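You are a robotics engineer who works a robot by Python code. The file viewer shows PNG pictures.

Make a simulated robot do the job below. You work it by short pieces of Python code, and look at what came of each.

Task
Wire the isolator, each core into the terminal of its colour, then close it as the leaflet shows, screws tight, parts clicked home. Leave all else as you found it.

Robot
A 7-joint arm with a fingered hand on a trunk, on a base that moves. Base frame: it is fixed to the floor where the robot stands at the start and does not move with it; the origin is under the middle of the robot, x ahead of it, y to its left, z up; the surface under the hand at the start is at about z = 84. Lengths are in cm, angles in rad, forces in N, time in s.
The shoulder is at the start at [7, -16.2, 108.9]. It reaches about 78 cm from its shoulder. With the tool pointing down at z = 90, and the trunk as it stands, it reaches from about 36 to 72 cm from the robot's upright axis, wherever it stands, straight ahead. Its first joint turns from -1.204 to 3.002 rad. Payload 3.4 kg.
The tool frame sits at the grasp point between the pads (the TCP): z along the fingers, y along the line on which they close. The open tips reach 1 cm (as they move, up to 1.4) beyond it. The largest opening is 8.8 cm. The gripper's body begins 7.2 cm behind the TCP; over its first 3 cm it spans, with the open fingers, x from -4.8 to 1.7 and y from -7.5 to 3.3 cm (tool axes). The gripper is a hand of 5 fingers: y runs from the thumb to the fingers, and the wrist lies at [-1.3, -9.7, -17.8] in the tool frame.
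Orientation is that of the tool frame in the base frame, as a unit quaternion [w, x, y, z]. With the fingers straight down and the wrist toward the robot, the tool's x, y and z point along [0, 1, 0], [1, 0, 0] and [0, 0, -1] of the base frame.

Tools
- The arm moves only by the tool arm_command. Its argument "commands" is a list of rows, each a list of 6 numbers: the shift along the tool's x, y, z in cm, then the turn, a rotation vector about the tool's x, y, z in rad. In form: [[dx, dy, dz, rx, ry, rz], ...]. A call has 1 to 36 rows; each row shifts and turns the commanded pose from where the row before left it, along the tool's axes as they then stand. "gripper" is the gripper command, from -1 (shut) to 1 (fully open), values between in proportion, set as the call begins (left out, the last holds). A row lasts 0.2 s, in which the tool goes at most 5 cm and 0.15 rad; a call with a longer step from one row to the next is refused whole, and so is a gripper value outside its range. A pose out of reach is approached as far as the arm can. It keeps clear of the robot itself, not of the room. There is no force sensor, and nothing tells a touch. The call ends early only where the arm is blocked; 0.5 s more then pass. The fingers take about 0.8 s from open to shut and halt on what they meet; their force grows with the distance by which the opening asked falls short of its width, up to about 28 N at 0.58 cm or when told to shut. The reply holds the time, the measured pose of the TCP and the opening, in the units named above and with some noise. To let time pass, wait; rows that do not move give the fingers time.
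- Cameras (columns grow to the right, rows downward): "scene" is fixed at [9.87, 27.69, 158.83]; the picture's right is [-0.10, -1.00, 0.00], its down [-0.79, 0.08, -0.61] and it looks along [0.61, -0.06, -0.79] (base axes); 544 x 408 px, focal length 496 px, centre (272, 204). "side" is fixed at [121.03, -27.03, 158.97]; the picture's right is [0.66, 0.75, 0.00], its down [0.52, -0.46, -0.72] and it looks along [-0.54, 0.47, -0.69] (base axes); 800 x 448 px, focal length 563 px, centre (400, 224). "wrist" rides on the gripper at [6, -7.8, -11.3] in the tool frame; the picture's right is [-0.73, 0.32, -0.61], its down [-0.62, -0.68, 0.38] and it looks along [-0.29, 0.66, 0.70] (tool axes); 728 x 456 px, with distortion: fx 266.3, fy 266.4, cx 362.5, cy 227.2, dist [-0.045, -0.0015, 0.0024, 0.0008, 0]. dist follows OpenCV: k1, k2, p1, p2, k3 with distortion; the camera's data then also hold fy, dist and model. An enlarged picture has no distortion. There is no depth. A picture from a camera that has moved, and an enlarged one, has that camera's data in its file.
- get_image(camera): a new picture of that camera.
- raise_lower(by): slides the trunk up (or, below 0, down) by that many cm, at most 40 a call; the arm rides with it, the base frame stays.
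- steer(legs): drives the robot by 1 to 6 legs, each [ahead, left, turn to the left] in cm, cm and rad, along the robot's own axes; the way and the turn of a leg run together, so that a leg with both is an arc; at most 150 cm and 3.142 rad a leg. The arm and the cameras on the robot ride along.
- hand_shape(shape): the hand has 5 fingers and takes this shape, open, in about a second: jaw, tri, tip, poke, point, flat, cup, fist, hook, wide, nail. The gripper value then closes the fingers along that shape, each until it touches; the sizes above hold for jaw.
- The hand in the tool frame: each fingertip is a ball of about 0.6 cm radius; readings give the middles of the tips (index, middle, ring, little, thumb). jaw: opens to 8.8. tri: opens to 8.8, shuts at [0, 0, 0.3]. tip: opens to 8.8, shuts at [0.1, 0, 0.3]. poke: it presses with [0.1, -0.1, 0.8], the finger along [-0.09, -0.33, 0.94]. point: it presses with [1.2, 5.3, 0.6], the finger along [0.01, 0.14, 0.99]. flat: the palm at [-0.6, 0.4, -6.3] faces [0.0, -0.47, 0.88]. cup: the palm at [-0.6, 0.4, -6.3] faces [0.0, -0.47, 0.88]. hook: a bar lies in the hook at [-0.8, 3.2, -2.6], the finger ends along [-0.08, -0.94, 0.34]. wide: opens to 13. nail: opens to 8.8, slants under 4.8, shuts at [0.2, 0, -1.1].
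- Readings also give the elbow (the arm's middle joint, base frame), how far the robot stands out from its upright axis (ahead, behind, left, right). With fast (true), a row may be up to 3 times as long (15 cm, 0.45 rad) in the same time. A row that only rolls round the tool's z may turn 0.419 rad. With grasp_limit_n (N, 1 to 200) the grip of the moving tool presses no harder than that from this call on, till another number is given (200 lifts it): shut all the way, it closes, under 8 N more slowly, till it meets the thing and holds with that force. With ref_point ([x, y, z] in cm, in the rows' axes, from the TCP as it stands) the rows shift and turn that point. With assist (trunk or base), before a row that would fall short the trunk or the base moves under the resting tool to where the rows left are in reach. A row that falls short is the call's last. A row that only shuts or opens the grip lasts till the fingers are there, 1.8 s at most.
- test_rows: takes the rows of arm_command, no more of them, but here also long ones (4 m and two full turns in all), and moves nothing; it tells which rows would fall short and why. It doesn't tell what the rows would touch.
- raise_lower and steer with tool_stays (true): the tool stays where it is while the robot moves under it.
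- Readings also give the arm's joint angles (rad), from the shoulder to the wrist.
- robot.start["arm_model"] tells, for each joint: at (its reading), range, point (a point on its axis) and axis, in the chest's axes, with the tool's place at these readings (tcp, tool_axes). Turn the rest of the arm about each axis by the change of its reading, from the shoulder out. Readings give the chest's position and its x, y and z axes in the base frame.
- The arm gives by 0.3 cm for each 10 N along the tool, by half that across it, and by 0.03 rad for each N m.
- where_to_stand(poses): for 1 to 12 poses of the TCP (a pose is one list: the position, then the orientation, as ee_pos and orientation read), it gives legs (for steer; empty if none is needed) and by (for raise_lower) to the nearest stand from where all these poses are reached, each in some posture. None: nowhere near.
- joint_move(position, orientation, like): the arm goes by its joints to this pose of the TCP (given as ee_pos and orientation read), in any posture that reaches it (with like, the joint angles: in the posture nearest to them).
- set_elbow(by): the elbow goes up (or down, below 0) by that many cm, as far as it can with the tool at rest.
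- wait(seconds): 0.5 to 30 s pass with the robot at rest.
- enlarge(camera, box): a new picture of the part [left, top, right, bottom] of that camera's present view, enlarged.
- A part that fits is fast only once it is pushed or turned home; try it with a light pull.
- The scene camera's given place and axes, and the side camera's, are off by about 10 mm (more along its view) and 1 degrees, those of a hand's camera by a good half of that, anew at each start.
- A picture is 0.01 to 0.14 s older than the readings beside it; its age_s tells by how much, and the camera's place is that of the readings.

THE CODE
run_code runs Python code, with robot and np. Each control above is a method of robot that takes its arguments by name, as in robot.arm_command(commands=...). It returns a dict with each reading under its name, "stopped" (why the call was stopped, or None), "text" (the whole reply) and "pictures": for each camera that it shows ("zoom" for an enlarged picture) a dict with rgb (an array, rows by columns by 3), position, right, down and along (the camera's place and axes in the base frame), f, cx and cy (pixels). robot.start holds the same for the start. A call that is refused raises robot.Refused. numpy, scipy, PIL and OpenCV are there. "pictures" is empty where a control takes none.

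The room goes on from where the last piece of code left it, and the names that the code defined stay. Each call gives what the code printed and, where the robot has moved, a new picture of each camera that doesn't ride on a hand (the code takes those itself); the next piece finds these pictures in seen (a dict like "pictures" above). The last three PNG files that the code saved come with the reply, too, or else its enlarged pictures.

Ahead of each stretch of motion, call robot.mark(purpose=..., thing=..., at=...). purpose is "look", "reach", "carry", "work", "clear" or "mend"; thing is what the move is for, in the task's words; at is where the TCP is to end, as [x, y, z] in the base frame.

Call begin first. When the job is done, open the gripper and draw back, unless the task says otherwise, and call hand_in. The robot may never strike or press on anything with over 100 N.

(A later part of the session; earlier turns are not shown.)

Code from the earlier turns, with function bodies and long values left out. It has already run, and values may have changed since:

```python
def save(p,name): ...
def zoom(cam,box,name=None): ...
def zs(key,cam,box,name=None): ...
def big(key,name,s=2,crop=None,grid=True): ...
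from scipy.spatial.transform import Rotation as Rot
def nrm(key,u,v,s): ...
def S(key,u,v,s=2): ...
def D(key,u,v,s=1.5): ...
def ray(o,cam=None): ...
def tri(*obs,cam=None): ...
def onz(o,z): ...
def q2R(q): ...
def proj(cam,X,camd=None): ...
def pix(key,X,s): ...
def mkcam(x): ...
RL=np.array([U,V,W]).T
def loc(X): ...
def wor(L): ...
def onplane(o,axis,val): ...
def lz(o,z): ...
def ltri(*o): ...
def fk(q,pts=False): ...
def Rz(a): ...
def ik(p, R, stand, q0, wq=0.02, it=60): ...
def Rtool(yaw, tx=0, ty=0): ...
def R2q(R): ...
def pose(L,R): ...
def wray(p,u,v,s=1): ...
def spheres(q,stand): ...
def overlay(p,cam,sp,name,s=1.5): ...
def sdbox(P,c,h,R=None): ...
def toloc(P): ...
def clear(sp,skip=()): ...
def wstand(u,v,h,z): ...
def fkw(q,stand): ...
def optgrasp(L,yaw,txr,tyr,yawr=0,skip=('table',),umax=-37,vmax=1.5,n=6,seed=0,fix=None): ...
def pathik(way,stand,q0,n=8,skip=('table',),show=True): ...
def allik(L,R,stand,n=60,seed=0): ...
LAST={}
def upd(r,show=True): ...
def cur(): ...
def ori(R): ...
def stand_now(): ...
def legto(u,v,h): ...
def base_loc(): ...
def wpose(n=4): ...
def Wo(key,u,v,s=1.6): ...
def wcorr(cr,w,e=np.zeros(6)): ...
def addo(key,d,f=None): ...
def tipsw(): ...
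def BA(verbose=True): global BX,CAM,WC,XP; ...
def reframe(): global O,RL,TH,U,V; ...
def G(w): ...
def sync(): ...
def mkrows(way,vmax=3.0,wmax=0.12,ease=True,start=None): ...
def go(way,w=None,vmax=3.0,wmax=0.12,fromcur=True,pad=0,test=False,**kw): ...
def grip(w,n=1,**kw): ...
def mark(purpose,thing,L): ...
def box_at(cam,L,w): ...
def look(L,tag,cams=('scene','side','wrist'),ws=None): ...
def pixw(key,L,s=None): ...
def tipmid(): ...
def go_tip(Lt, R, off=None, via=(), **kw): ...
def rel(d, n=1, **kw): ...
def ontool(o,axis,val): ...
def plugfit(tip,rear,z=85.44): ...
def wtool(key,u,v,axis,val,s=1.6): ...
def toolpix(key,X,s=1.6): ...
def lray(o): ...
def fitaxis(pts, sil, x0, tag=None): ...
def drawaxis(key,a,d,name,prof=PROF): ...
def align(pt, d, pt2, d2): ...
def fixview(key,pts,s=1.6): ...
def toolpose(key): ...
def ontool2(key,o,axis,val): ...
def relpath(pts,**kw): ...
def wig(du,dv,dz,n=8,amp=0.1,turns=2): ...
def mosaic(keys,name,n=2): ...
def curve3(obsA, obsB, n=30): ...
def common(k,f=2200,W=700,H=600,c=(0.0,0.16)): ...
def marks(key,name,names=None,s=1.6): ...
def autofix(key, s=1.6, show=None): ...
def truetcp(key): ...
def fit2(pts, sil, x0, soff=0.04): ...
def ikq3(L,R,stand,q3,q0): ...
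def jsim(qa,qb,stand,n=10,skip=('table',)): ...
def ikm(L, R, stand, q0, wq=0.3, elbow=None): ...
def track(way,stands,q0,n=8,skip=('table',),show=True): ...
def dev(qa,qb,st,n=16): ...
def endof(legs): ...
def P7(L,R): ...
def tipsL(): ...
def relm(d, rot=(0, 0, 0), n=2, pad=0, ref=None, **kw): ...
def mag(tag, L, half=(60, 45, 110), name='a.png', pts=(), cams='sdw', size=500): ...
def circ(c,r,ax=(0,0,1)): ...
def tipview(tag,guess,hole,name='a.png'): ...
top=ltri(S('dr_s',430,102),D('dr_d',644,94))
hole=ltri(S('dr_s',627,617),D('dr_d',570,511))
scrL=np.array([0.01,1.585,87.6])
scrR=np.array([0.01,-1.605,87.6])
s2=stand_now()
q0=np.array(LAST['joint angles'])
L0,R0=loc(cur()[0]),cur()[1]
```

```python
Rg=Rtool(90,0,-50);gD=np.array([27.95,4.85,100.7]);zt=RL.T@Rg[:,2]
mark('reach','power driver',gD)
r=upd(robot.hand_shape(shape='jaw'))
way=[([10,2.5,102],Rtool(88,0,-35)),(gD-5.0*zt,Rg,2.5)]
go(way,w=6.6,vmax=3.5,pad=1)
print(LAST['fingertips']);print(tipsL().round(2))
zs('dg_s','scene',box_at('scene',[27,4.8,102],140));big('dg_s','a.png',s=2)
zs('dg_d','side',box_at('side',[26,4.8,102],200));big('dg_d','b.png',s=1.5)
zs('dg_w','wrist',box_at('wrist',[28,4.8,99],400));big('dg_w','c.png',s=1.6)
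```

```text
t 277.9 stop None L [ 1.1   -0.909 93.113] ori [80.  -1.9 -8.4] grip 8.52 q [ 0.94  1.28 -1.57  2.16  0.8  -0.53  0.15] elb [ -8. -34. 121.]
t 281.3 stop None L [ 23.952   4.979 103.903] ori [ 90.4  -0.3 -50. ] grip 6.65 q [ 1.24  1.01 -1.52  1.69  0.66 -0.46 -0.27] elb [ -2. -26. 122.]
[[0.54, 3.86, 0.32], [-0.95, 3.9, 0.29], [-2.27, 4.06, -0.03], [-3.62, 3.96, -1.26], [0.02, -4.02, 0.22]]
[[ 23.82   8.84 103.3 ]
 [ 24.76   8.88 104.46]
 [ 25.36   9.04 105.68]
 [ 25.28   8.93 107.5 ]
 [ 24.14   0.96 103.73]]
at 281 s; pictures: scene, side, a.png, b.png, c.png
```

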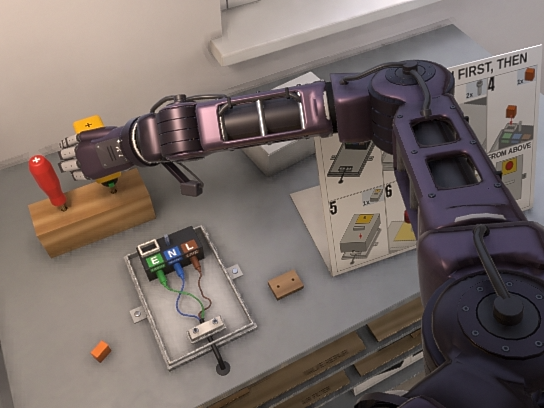

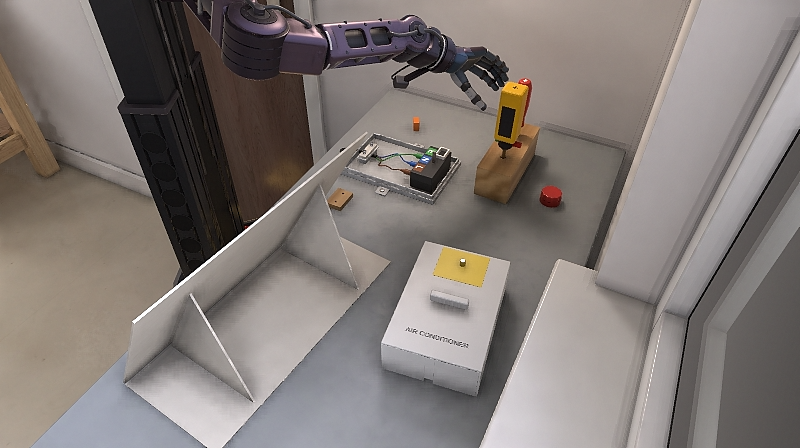

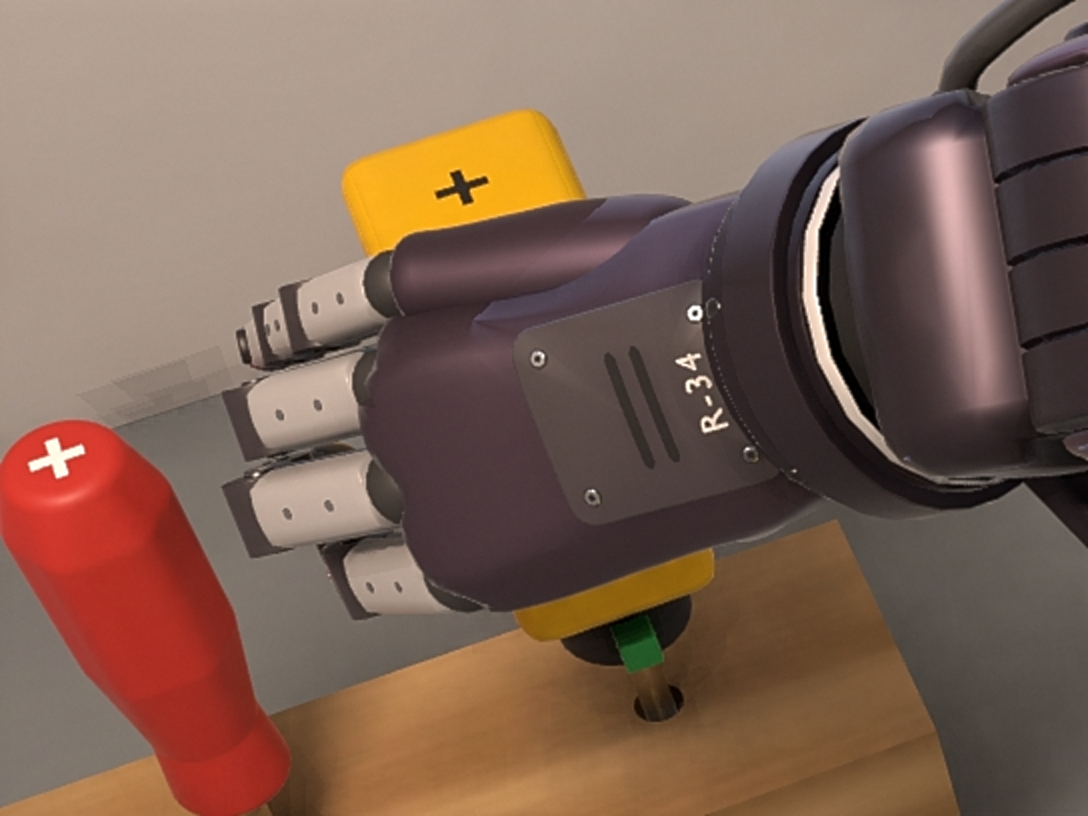

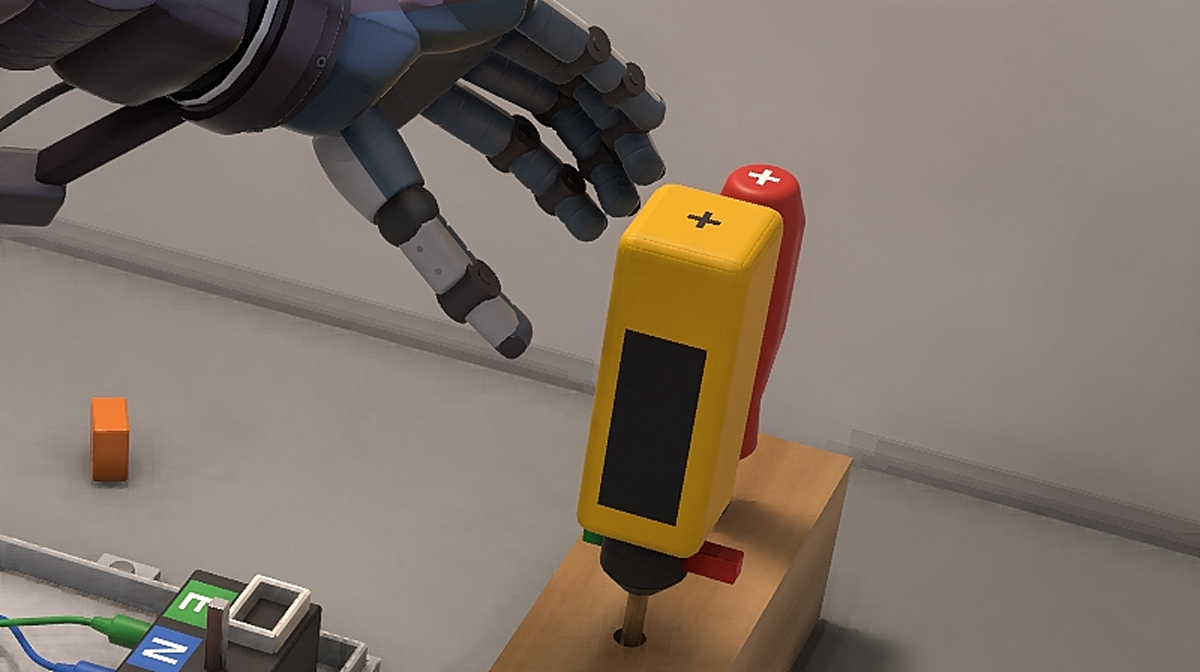

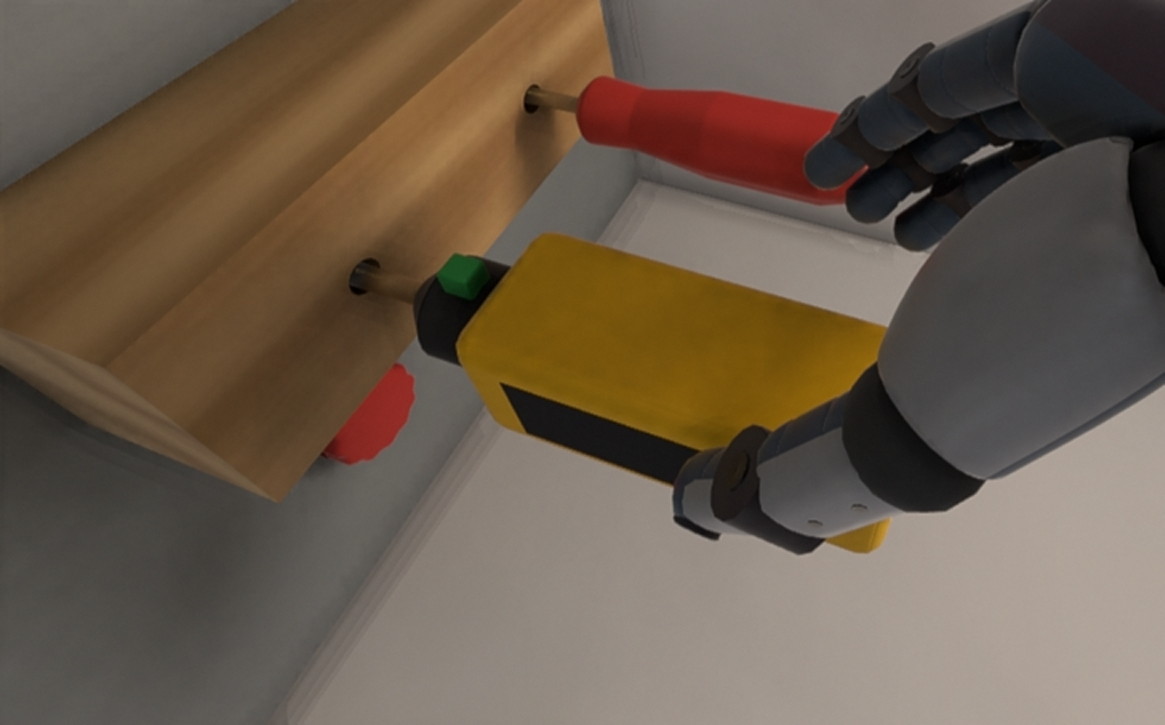

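```python
p,R=cur()
def intool(L): return (R.T@(wor(L)-p)).round(2)
for n,s_,d_ in (('little PIP',(290,322),(590,50)),('little MCP',(385,282),(530,3)),('little DIP',(260,335),(628,82)),('ring PIP',(240,420),(590,92)),('index PIP',(345,583),(515,140))):
    x=ltri(S('dg_s',*s_),D('dg_d',*d_));print(n,x,intool(x[0]))
for g in ([27.95,4.85,100.7],[27.9,4.85,101.5],[27.7,4.85,101.5]):
    print([ (Rg.T@RL@(np.array(c)-g)).round(2) for c in ([26.5,6.85,106.8],[26.5,2.85,106.8],[30.5,6.85,106.8])])
```

```text
little PIP (array([ 23.285,   8.48 , 109.514]), np.float64(0.088)) [-3.87  3.53 -4.09]
little MCP (array([ 21.636,   6.812, 111.335]), np.float64(0.029)) [-4.21  1.88 -6.54]
little DIP (array([ 24.436,   9.081, 108.427]), np.float64(0.069)) [-3.78  4.12 -2.5 ]
ring PIP (array([ 23.198,   9.831, 107.574]), np.float64(0.261)) [-2.33  4.87 -2.9 ]
index PIP (array([ 20.948,   9.351, 105.417]), np.float64(0.051)) [ 0.77  4.4  -3.24]
[array([-3.74,  2.  , -5.03]), array([-3.74, -2.  , -5.03]), array([-6.31,  2.  , -1.97])]
[array([-3.16,  2.  , -4.48]), array([-3.16, -2.  , -4.48]), array([-5.73,  2.  , -1.42])]
[array([-3.29,  2.  , -4.33]), array([-3.29, -2.  , -4.33]), array([-5.86,  2.  , -1.26])]
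at 281 s; pictures: none, as the robot has not moved
```

```python
gD=np.array([27.85,4.8,101.5])
go([(gD,Rg)],vmax=1.5,pad=1)
print(tipsL().round(2))
grip(2.5,grasp_limit_n=7)
print(LAST['fingertips']);print(tipsL().round(2))
def lookD(tag,L=(27.5,4.8,99)):
    L=np.array(L,float)
    zs(tag+'_s','scene',box_at('scene',L,140));big(tag+'_s','a.png',s=2)
    zs(tag+'_d','side',box_at('side',L,200));big(tag+'_d','b.png',s=1.5)
    zs(tag+'_w','wrist',box_at('wrist',L-[0,0,2],400));big(tag+'_w','c.png',s=1.6)
lookD('dg2')
```

```text
t 282.9 stop None L [ 28.048   4.668 101.443] ori [ 89.8  -0.3 -49.9] grip 6.65 q [ 1.28  0.92 -1.61  1.44  0.8  -0.3  -0.4 ] elb [ -1. -24. 122.]
[[ 27.96   8.53 100.85]
 [ 28.9    8.56 102.  ]
 [ 29.5    8.71 103.22]
 [ 29.43   8.6  105.04]
 [ 28.19   0.65 101.26]]
t 284.0 stop None L [ 28.039   4.618 101.453] ori [ 89.8  -0.3 -49.9] grip 3.7 q [ 1.27  0.92 -1.61  1.44  0.8  -0.3  -0.39] elb [ -1. -24. 122.]
tips [[28.0, 6.85, 100.9], [28.26, 1.83, 101.24]] [0.46, 2.23, 0.33] [0.0, -2.79, 0.3]
[[0.46, 2.23, 0.33], [-0.88, 2.38, 0.3], [-2.24, 2.35, 0.11], [-3.45, 2.38, -1.02], [0.0, -2.79, 0.3]]
[[ 28.     6.85 100.9 ]
 [ 28.84   6.99 101.95]
 [ 29.57   6.95 103.11]
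 [ 29.49   6.97 104.76]
 [ 28.26   1.83 101.24]]
at 284 s; pictures: scene, side, a.png, b.png, c.png
```

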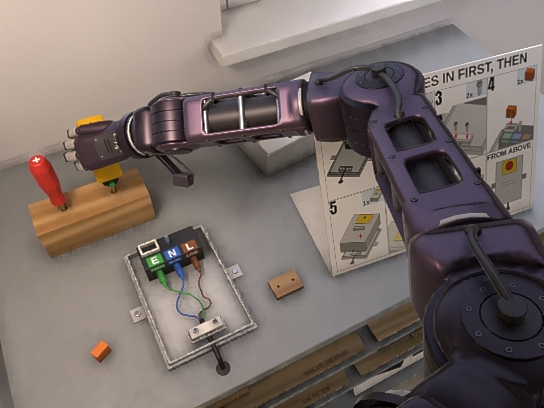

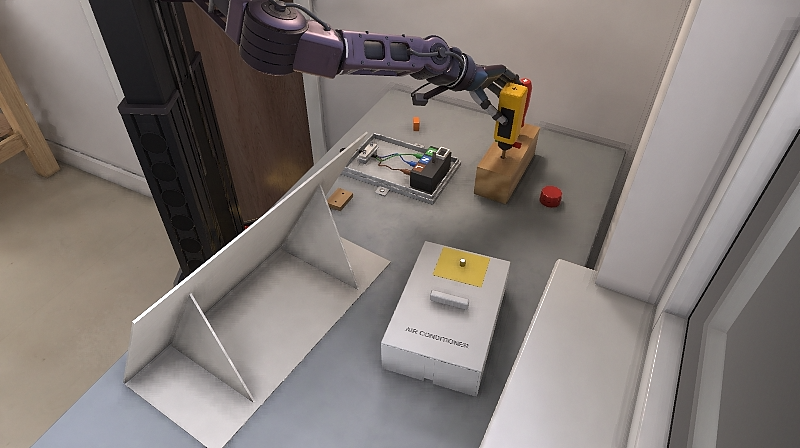

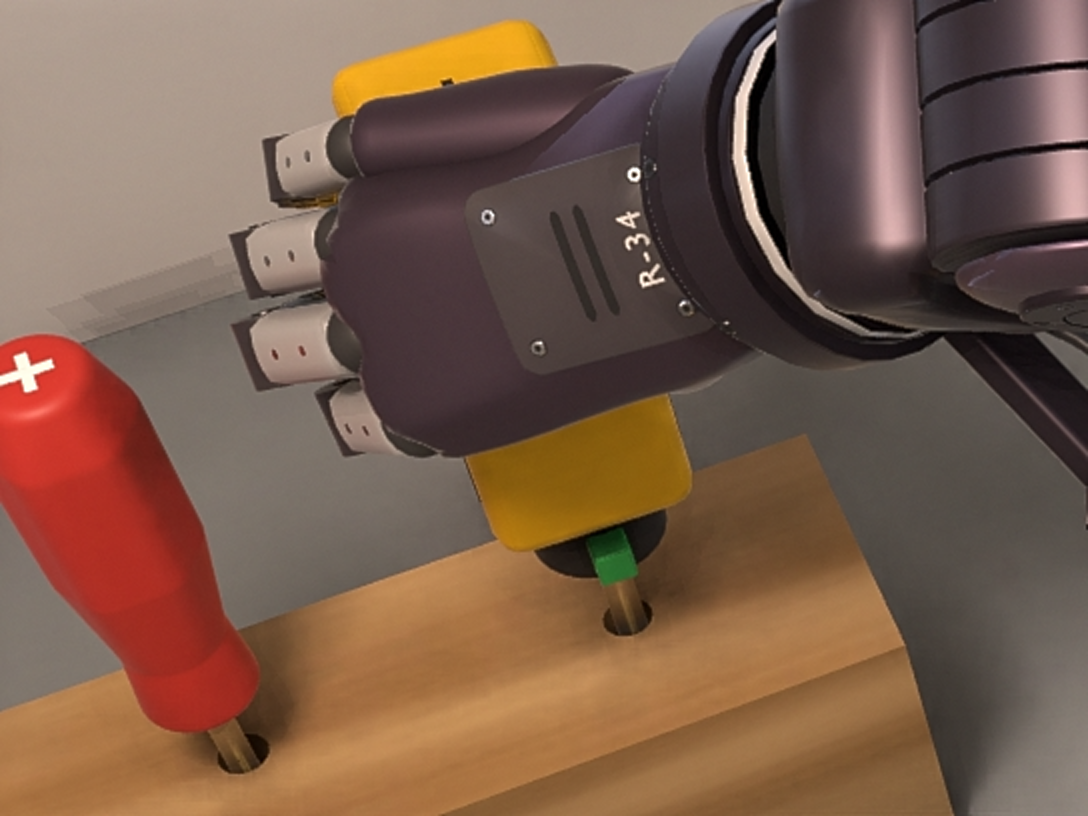

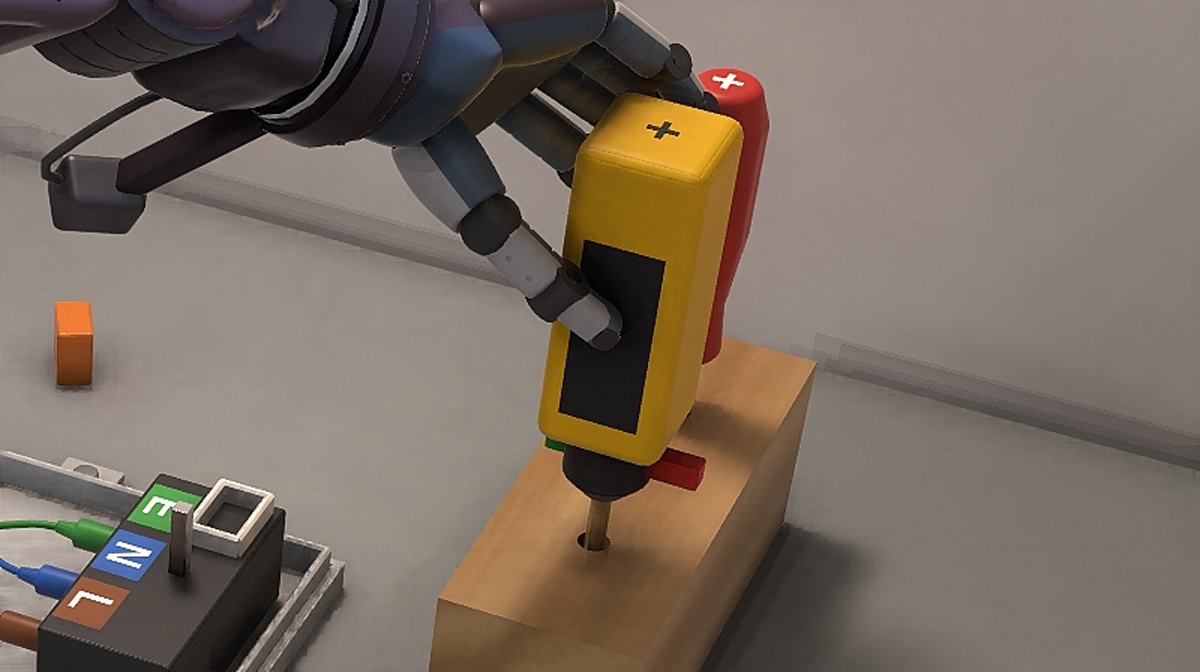

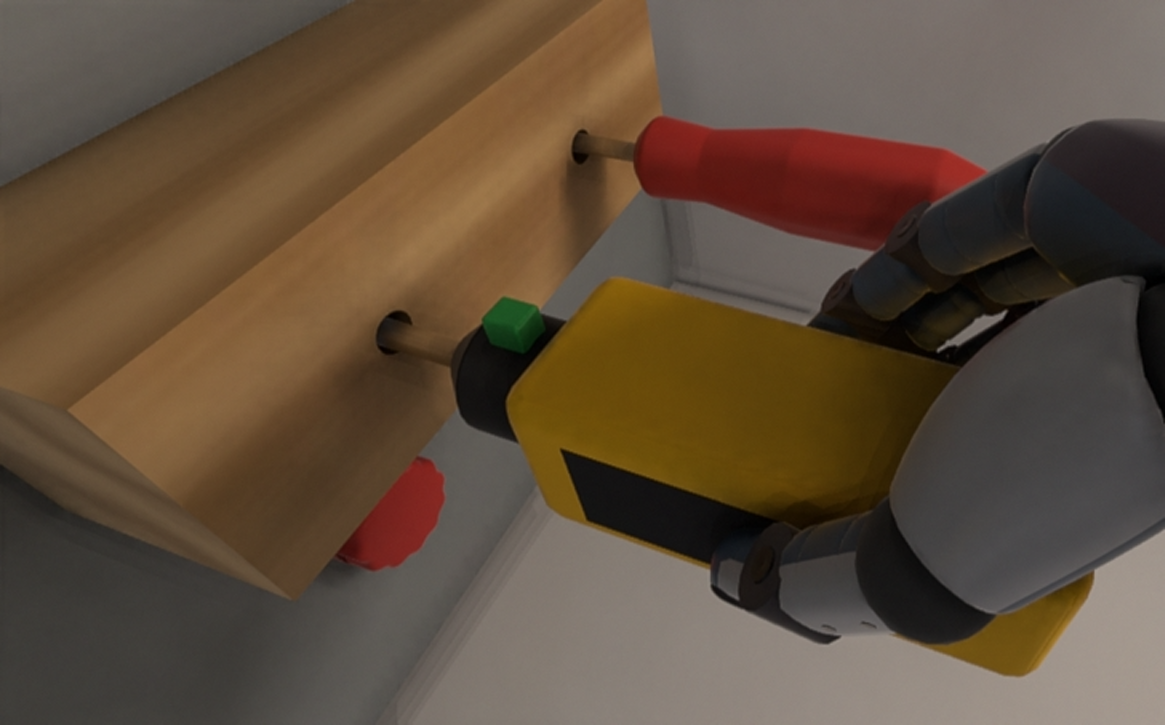

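```python
relm([0,0.38,0],n=2,gripper=G(2.5),grasp_limit_n=16)
grip(2.5,grasp_limit_n=200)
print(LAST['fingertips']);print(tipsL().round(2))
lookD('dg3')
```

```text
t 285.0 stop None L [ 27.96    5.06  101.383] ori [ 89.9  -0.2 -49.8] grip 3.41 q [ 1.27  0.91 -1.61  1.44  0.8  -0.31 -0.39] elb [ -1. -23. 122.]
t 285.9 stop None L [ 27.912   5.048 101.383] ori [ 89.7   0.2 -49.7] grip 2.9 q [ 1.28  0.91 -1.61  1.44  0.8  -0.32 -0.39] elb [ -1. -23. 122.]
tips [[27.82, 7.27, 100.86], [28.04, 2.46, 101.22]] [0.46, 2.22, 0.25] [0.04, -2.59, 0.22]
[[0.46, 2.22, 0.25], [-0.95, 2.22, 0.26], [-2.29, 2.28, -0.06], [-3.6, 2.16, -0.97], [0.04, -2.59, 0.22]]
[[ 27.82   7.27 100.86]
 [ 28.74   7.26 101.93]
 [ 29.36   7.33 103.16]
 [ 29.51   7.21 104.75]
 [ 28.04   2.46 101.22]]
at 286 s; pictures: scene, side, a.png, b.png, c.png
```

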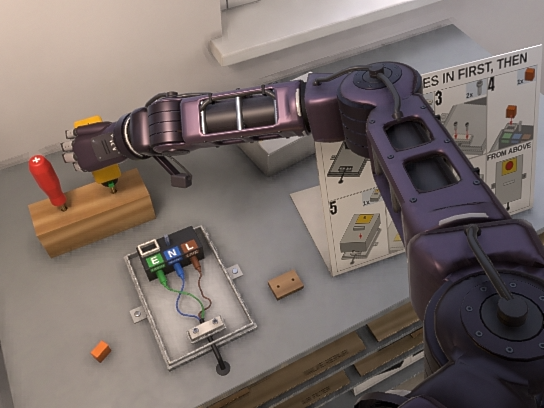

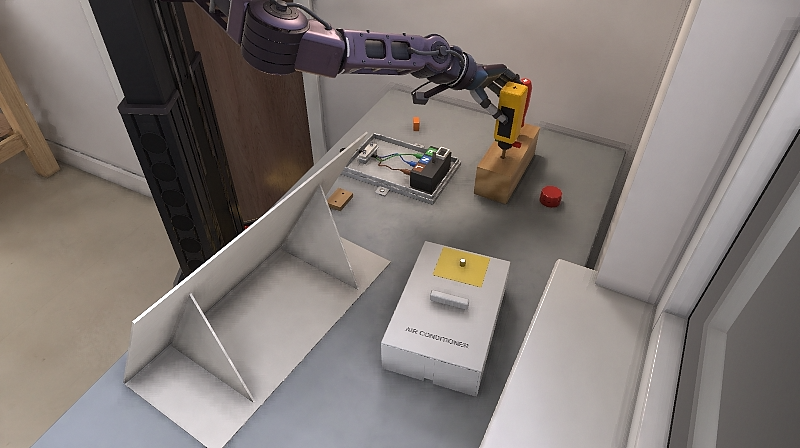

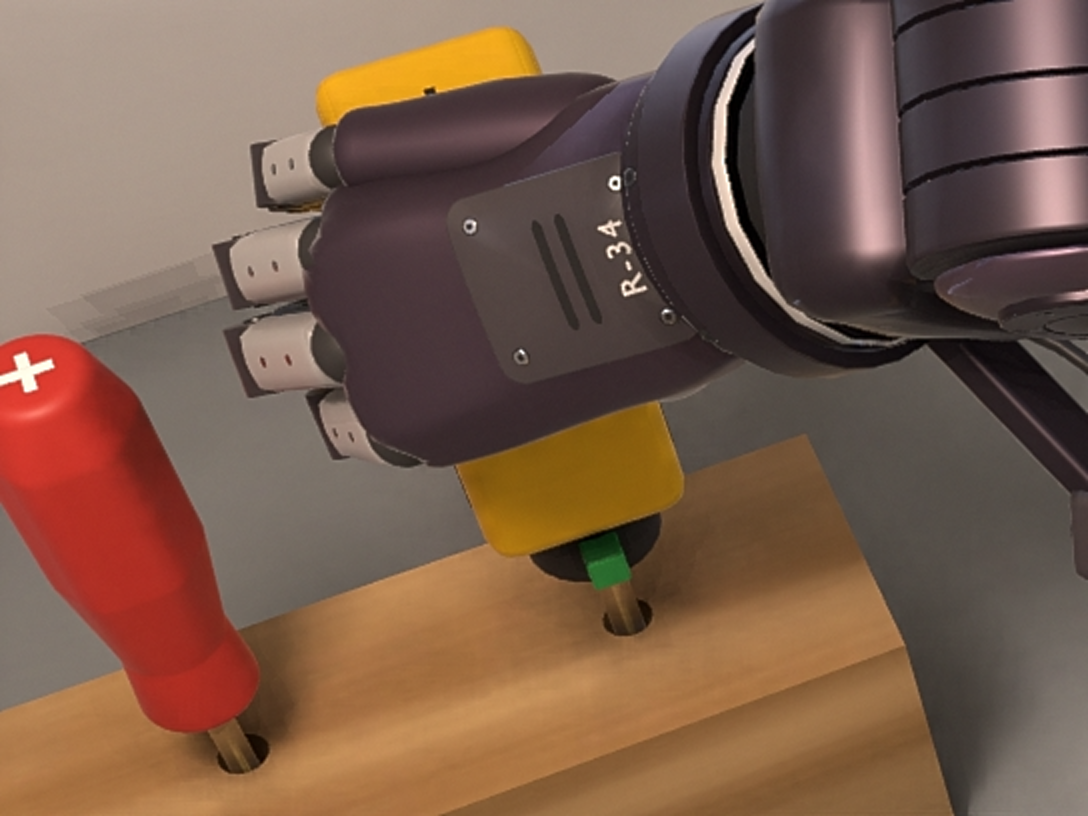

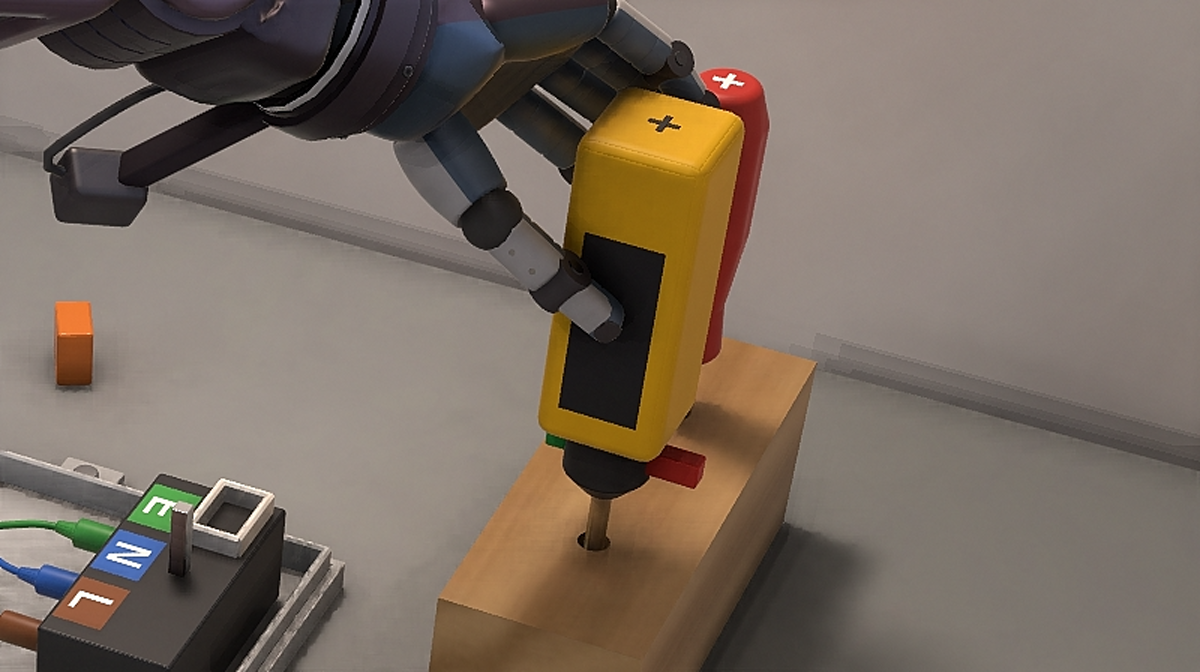

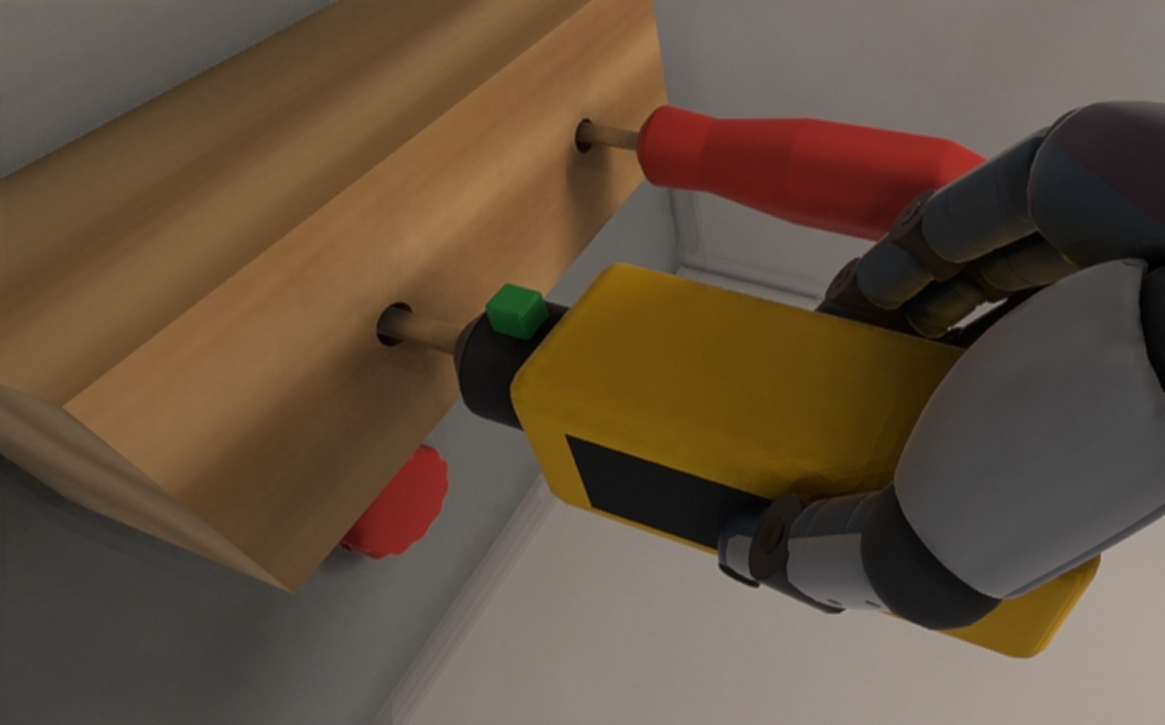

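```python
DRV0=(loc(cur()[0]).copy(),cur()[1].copy())
mark('carry','power driver',[0,1.6,102])
relpath([[0,0,0.4],[0,0,1.2],[0,0,2.4],[0,0,3.6],[0,0,4.8],[0,0,6.0],[0,0,6.8]],gripper=G(2.0))
print(LAST['fingertips'])
lookD('dg4',(28,4.8,98))
```

```text
t 287.8 stop None L [ 28.103   5.25  108.203] ori [ 89.8  -0.1 -49.5] grip 2.81 q [ 1.46  0.95 -1.67  1.52  0.98 -0.41 -0.48] elb [ -1. -24. 126.]
[[0.6, 2.22, 0.41], [-0.89, 2.16, 0.4], [-2.29, 2.28, -0.06], [-3.51, 2.14, -1.04], [0.15, -2.67, 0.26]]
at 288 s; pictures: scene, side, a.png, b.png, c.png
```

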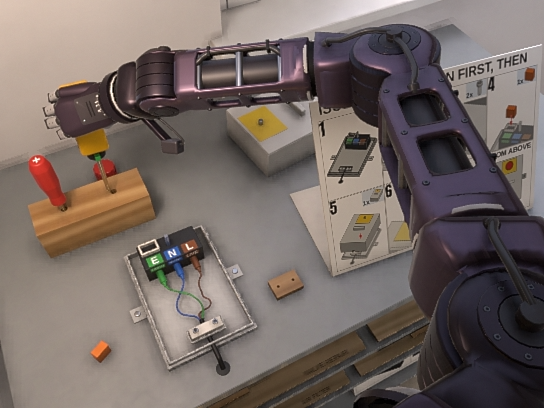

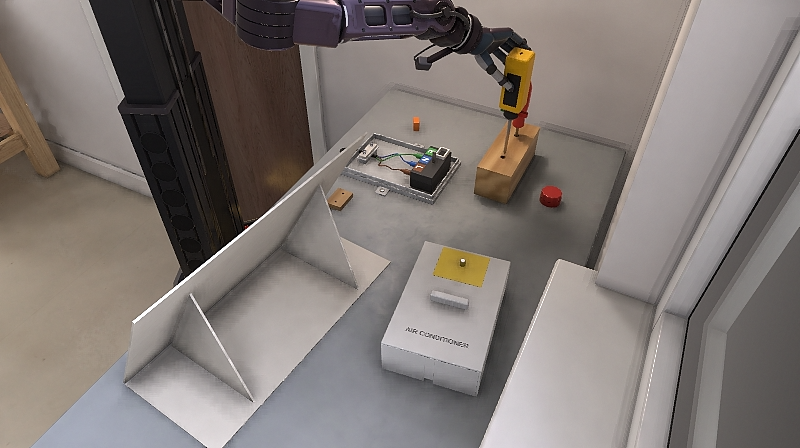

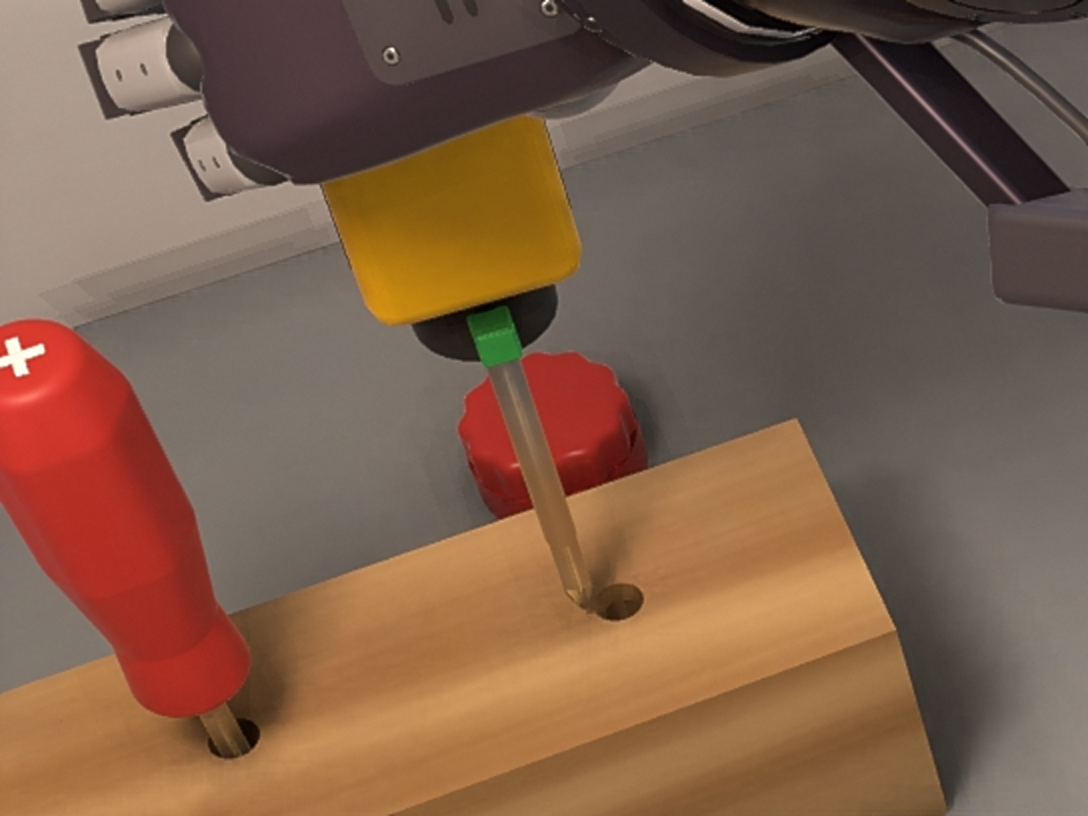

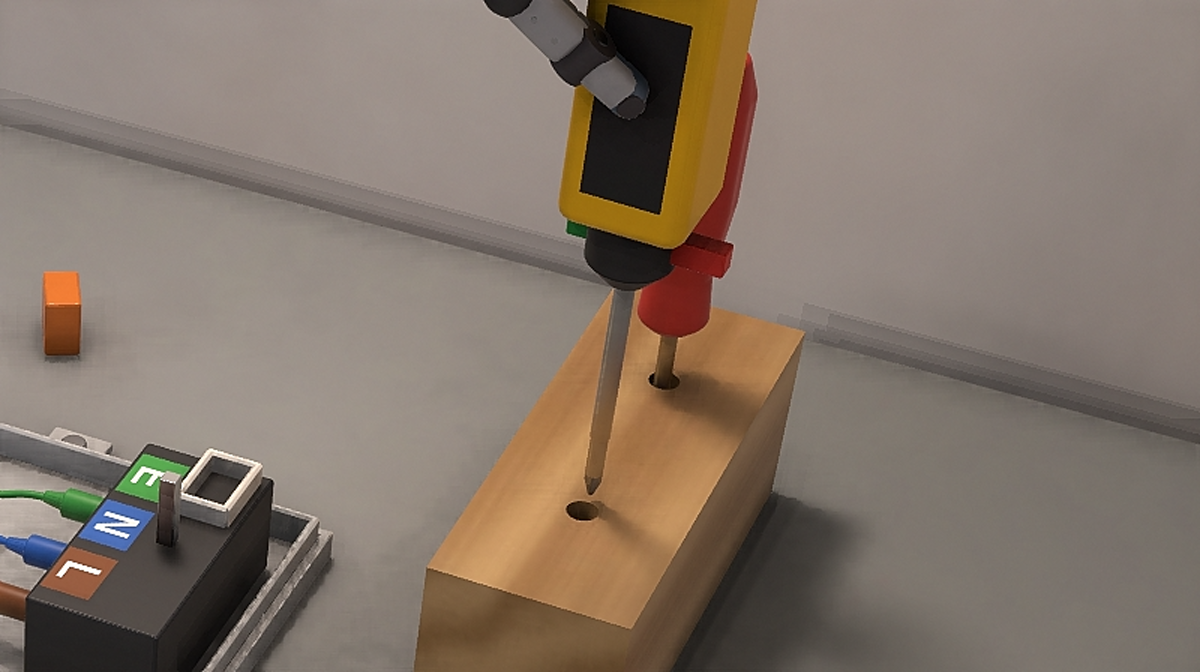

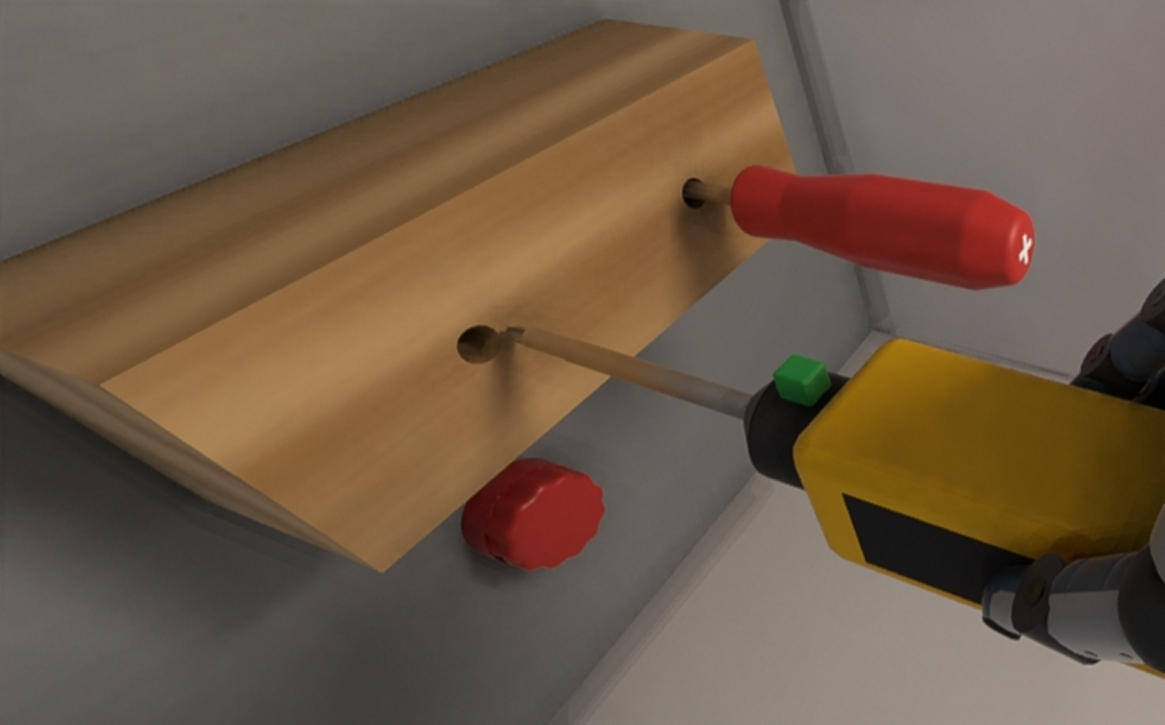

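```python
def line2(o1a,o1b,o2a,o2b):
    c1,a=lray(o1a);_,b=lray(o1b);n1=np.cross(a,b);c2,a=lray(o2a);_,b=lray(o2b);n2=np.cross(a,b)
    d=np.cross(n1,n2);d/=np.linalg.norm(d);d*=-np.sign(d[2]);return d
tp=ltri(S('dg4_s',585,606),D('dg4_d',591,494));print(tp)
ax=line2(S('dg4_s',505,365),S('dg4_s',578,588),D('dg4_d',624,290),D('dg4_d',594,476));print(ax)
p,R=cur();offD=R.T@(wor(tp[0])-p);axD=R.T@RL@ax;print(offD,axD)
def Rdrv(yaw):
    # tool orientation with the bit straight down, turned to yaw
    R0=Rtool(yaw,0,-50);a=R0@axD;v=np.cross(a,[0,0,-1.]);return Rot.from_rotvec(v/np.linalg.norm(v)*np.arcsin(np.linalg.norm(v))).as_matrix()@R0
def atbit(Lb,yaw): 
    R=Rdrv(yaw);return (np.array(Lb,float)-RL.T@R@offD,R)
s2=stand_now();q0=np.array(LAST['joint angles']);L0,R0=loc(cur()[0]),cur()[1]
for ch in (128,134):
  for yw in (110,120,130):
    print(ch,yw);st=s2[:3]+(ch,)
    track([(L0,R0),atbit([22,4,94],95),atbit([5,2,92.5],yw),atbit([0,1.6,89],yw),atbit([0,1.6,86.6],yw),atbit([0,-1.6,86.6],yw)],st,q0,n=8,skip=('table','yellow'))
for yw in (110,120,130): go([atbit([22,4,94],95),atbit([5,2,92.5],yw),atbit([0,1.6,89],yw),atbit([0,1.6,86.3],yw),atbit([0,-1.6,86.3],yw)],test=True)
```

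```text
(array([28.367,  5.483, 91.485]), np.float64(0.0))
[-0.004  0.032 -0.999]
[12.551  0.197 11.047] [0.764 0.03  0.645]
128 110
   [ 21.6   4.3 110.7] q [ 1.51  1.11 -1.66  1.84  0.95 -0.52 -0.46] err 0.00 elbow [ -3. -29. 127.] {}
   [  4.6   2.2 109.2] q [ 1.41  1.43 -1.68  2.44  0.72 -0.52 -0.38] err 0.00 elbow [-10. -36. 127.] {}
   [ -0.4   1.8 105.7] q [ 1.37  1.45 -1.87  2.46  0.4  -0.39 -0.19] err 2.27 elbow [-11. -37. 126.] {}
   [ -0.4   1.8 103.3] q [ 1.2   1.42 -1.81  2.46  0.12 -0.44  0.01] err 2.17 elbow [-10. -36. 125.] {}
   [ -0.4  -1.4 103.3] q [ 1.04  1.55 -1.67  2.46  0.15 -0.31 -0.07] err 1.38 elbow [-13. -39. 126.] {}
128 120
   [ 21.6   4.3 110.7] q [ 1.51  1.11 -1.66  1.84  0.95 -0.52 -0.46] err 0.00 elbow [ -3. -29. 127.] {}
   [  4.6   2.1 109.2] q [ 1.53  1.46 -1.8   2.35  1.26 -0.38 -0.98] err 0.00 elbow [-10. -37. 127.] {}
   [ -0.4   1.7 105.7] q [ 1.36  1.49 -1.83  2.46  0.75 -0.32 -0.62] err 0.53 elbow [-11. -37. 126.] {}
   [ -0.4   1.7 103.3] q [ 1.26  1.46 -1.83  2.45  0.44 -0.31 -0.38] err 0.44 elbow [-11. -37. 126.] {}
   [ -0.4  -1.5 103.3] q [ 1.29  1.58 -1.87  2.44  0.73 -0.21 -0.72] err 0.00 elbow [-14. -39. 127.] {}
128 130
   [ 21.6   4.3 110.7] q [ 1.51  1.11 -1.66  1.84  0.95 -0.52 -0.46] err 0.00 elbow [ -3. -29. 127.] {}
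   [  4.5   2.  109.2] q [ 1.52  1.45 -1.77  2.24  1.89 -0.43 -1.68] err 0.00 elbow [-10. -37. 127.] {}
   [ -0.5   1.6 105.7] q [ 1.43  1.5  -1.87  2.39  1.5  -0.29 -1.42] err 0.00 elbow [-12. -38. 127.] {}
   [ -0.5   1.6 103.3] q [ 1.37  1.47 -1.91  2.36  1.43 -0.22 -1.42] err 0.00 elbow [-11. -37. 126.] {}
   [ -0.5  -1.6 103.3] q [ 1.37  1.58 -1.91  2.34  1.91 -0.25 -1.94] err 0.00 elbow [-14. -39. 127.] {}
134 110
   [ 21.6   4.3 110.7] q [ 1.3   1.08 -1.59  1.78  0.75 -0.44 -0.37] err 0.00 elbow [ -3. -28. 130.] {}
   [  4.6   2.2 109.2] q [ 1.06  1.37 -1.56  2.36  0.38 -0.44 -0.21] err 0.00 elbow [ -9. -35. 130.] {}
   [ -0.4   1.8 105.7] q [ 0.81  1.36 -1.52  2.45 -0.05 -0.52  0.06] err 0.00 elbow [-10. -36. 128.] {}
   [ -0.4   1.8 103.3] q [ 0.73  1.33 -1.52  2.39 -0.17 -0.5   0.12] err 0.00 elbow [-10. -35. 127.] {}
   [ -0.4  -1.4 103.3] q [ 0.66  1.44 -1.49  2.38 -0.31 -0.39  0.24] err 0.00 elbow [-12. -37. 129.] {}
134 120
   [ 21.6   4.3 110.7] q [ 1.3   1.08 -1.59  1.78  0.75 -0.44 -0.37] err 0.00 elbow [ -3. -28. 130.] {}
   [  4.6   2.1 109.2] q [ 1.34  1.4  -1.83  2.27  0.9  -0.23 -0.78] err 0.00 elbow [ -9. -36. 132.] {}
   [ -0.4   1.7 105.7] q [ 0.91  1.41 -1.59  2.37  0.23 -0.28 -0.27] err 0.00 elbow [-11. -36. 129.] {}
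   [ -0.4   1.7 103.3] q [ 0.78  1.37 -1.53  2.31  0.08 -0.25 -0.18] err 0.00 elbow [-10. -36. 128.] {}
   [ -0.4  -1.5 103.3] q [ 0.68  1.47 -1.46  2.3  -0.03 -0.14 -0.09] err 0.00 elbow [-12. -38. 130.] {}
134 130
   [ 21.6   4.3 110.7] q [ 1.3   1.08 -1.59  1.78  0.75 -0.44 -0.37] err 0.00 elbow [ -3. -28. 130.] {}
   [  4.5   2.  109.2] q [ 1.44  1.39 -1.91  2.17  1.97 -0.26 -1.9 ] err 0.00 elbow [ -9. -35. 132.] {}
   [ -0.5   1.6 105.7] q [ 1.31  1.41 -1.98  2.28  1.28 -0.11 -1.35] err 0.00 elbow [-10. -36. 131.] {}
   [ -0.5   1.6 103.3] q [ 1.19  1.37 -1.93  2.23  1.17 -0.06 -1.29] err 0.00 elbow [ -9. -35. 130.] {}
   [ -0.5  -1.6 103.3] q [ 1.7   1.41 -2.51  2.21  0.42  0.09 -0.55] err 0.00 elbow [-10. -36. 133.] {}
16 would fall short: row 12, 13 (row 12: joint 4 at its end (1 is at the shoulder); short by 1.1 cm and 0.0 rad; the last pose is in reach with the trunk moved by 5.0 cm; with assist the robot looks for a place from which the rows are in reach)
fingertips at the last pose, as now bent (base frame): [[40.8, 32.9, 102.0], [41.5, 33.6, 103.2], [41.9, 34.0, 104.5], [41.9, 34.0, 106.0], [44.1, 29.5, 102.6]]
16 every row is in reach
fingertips at the last pose, as now bent (base frame): [[40.6, 32.5, 102.0], [41.1, 33.3, 103.1], [41.5, 33.8, 104.5], [41.4, 33.8, 106.0], [44.5, 29.7, 102.5]]
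16 every row is in reach
fingertips at the last pose, as now bent (base frame): [[40.4, 32.1, 102.0], [40.8, 33.0, 103.1], [41.1, 33.5, 104.5], [41.0, 33.5, 106.0], [44.7, 30.0, 102.5]]
at 288 s; pictures: scene, side
```

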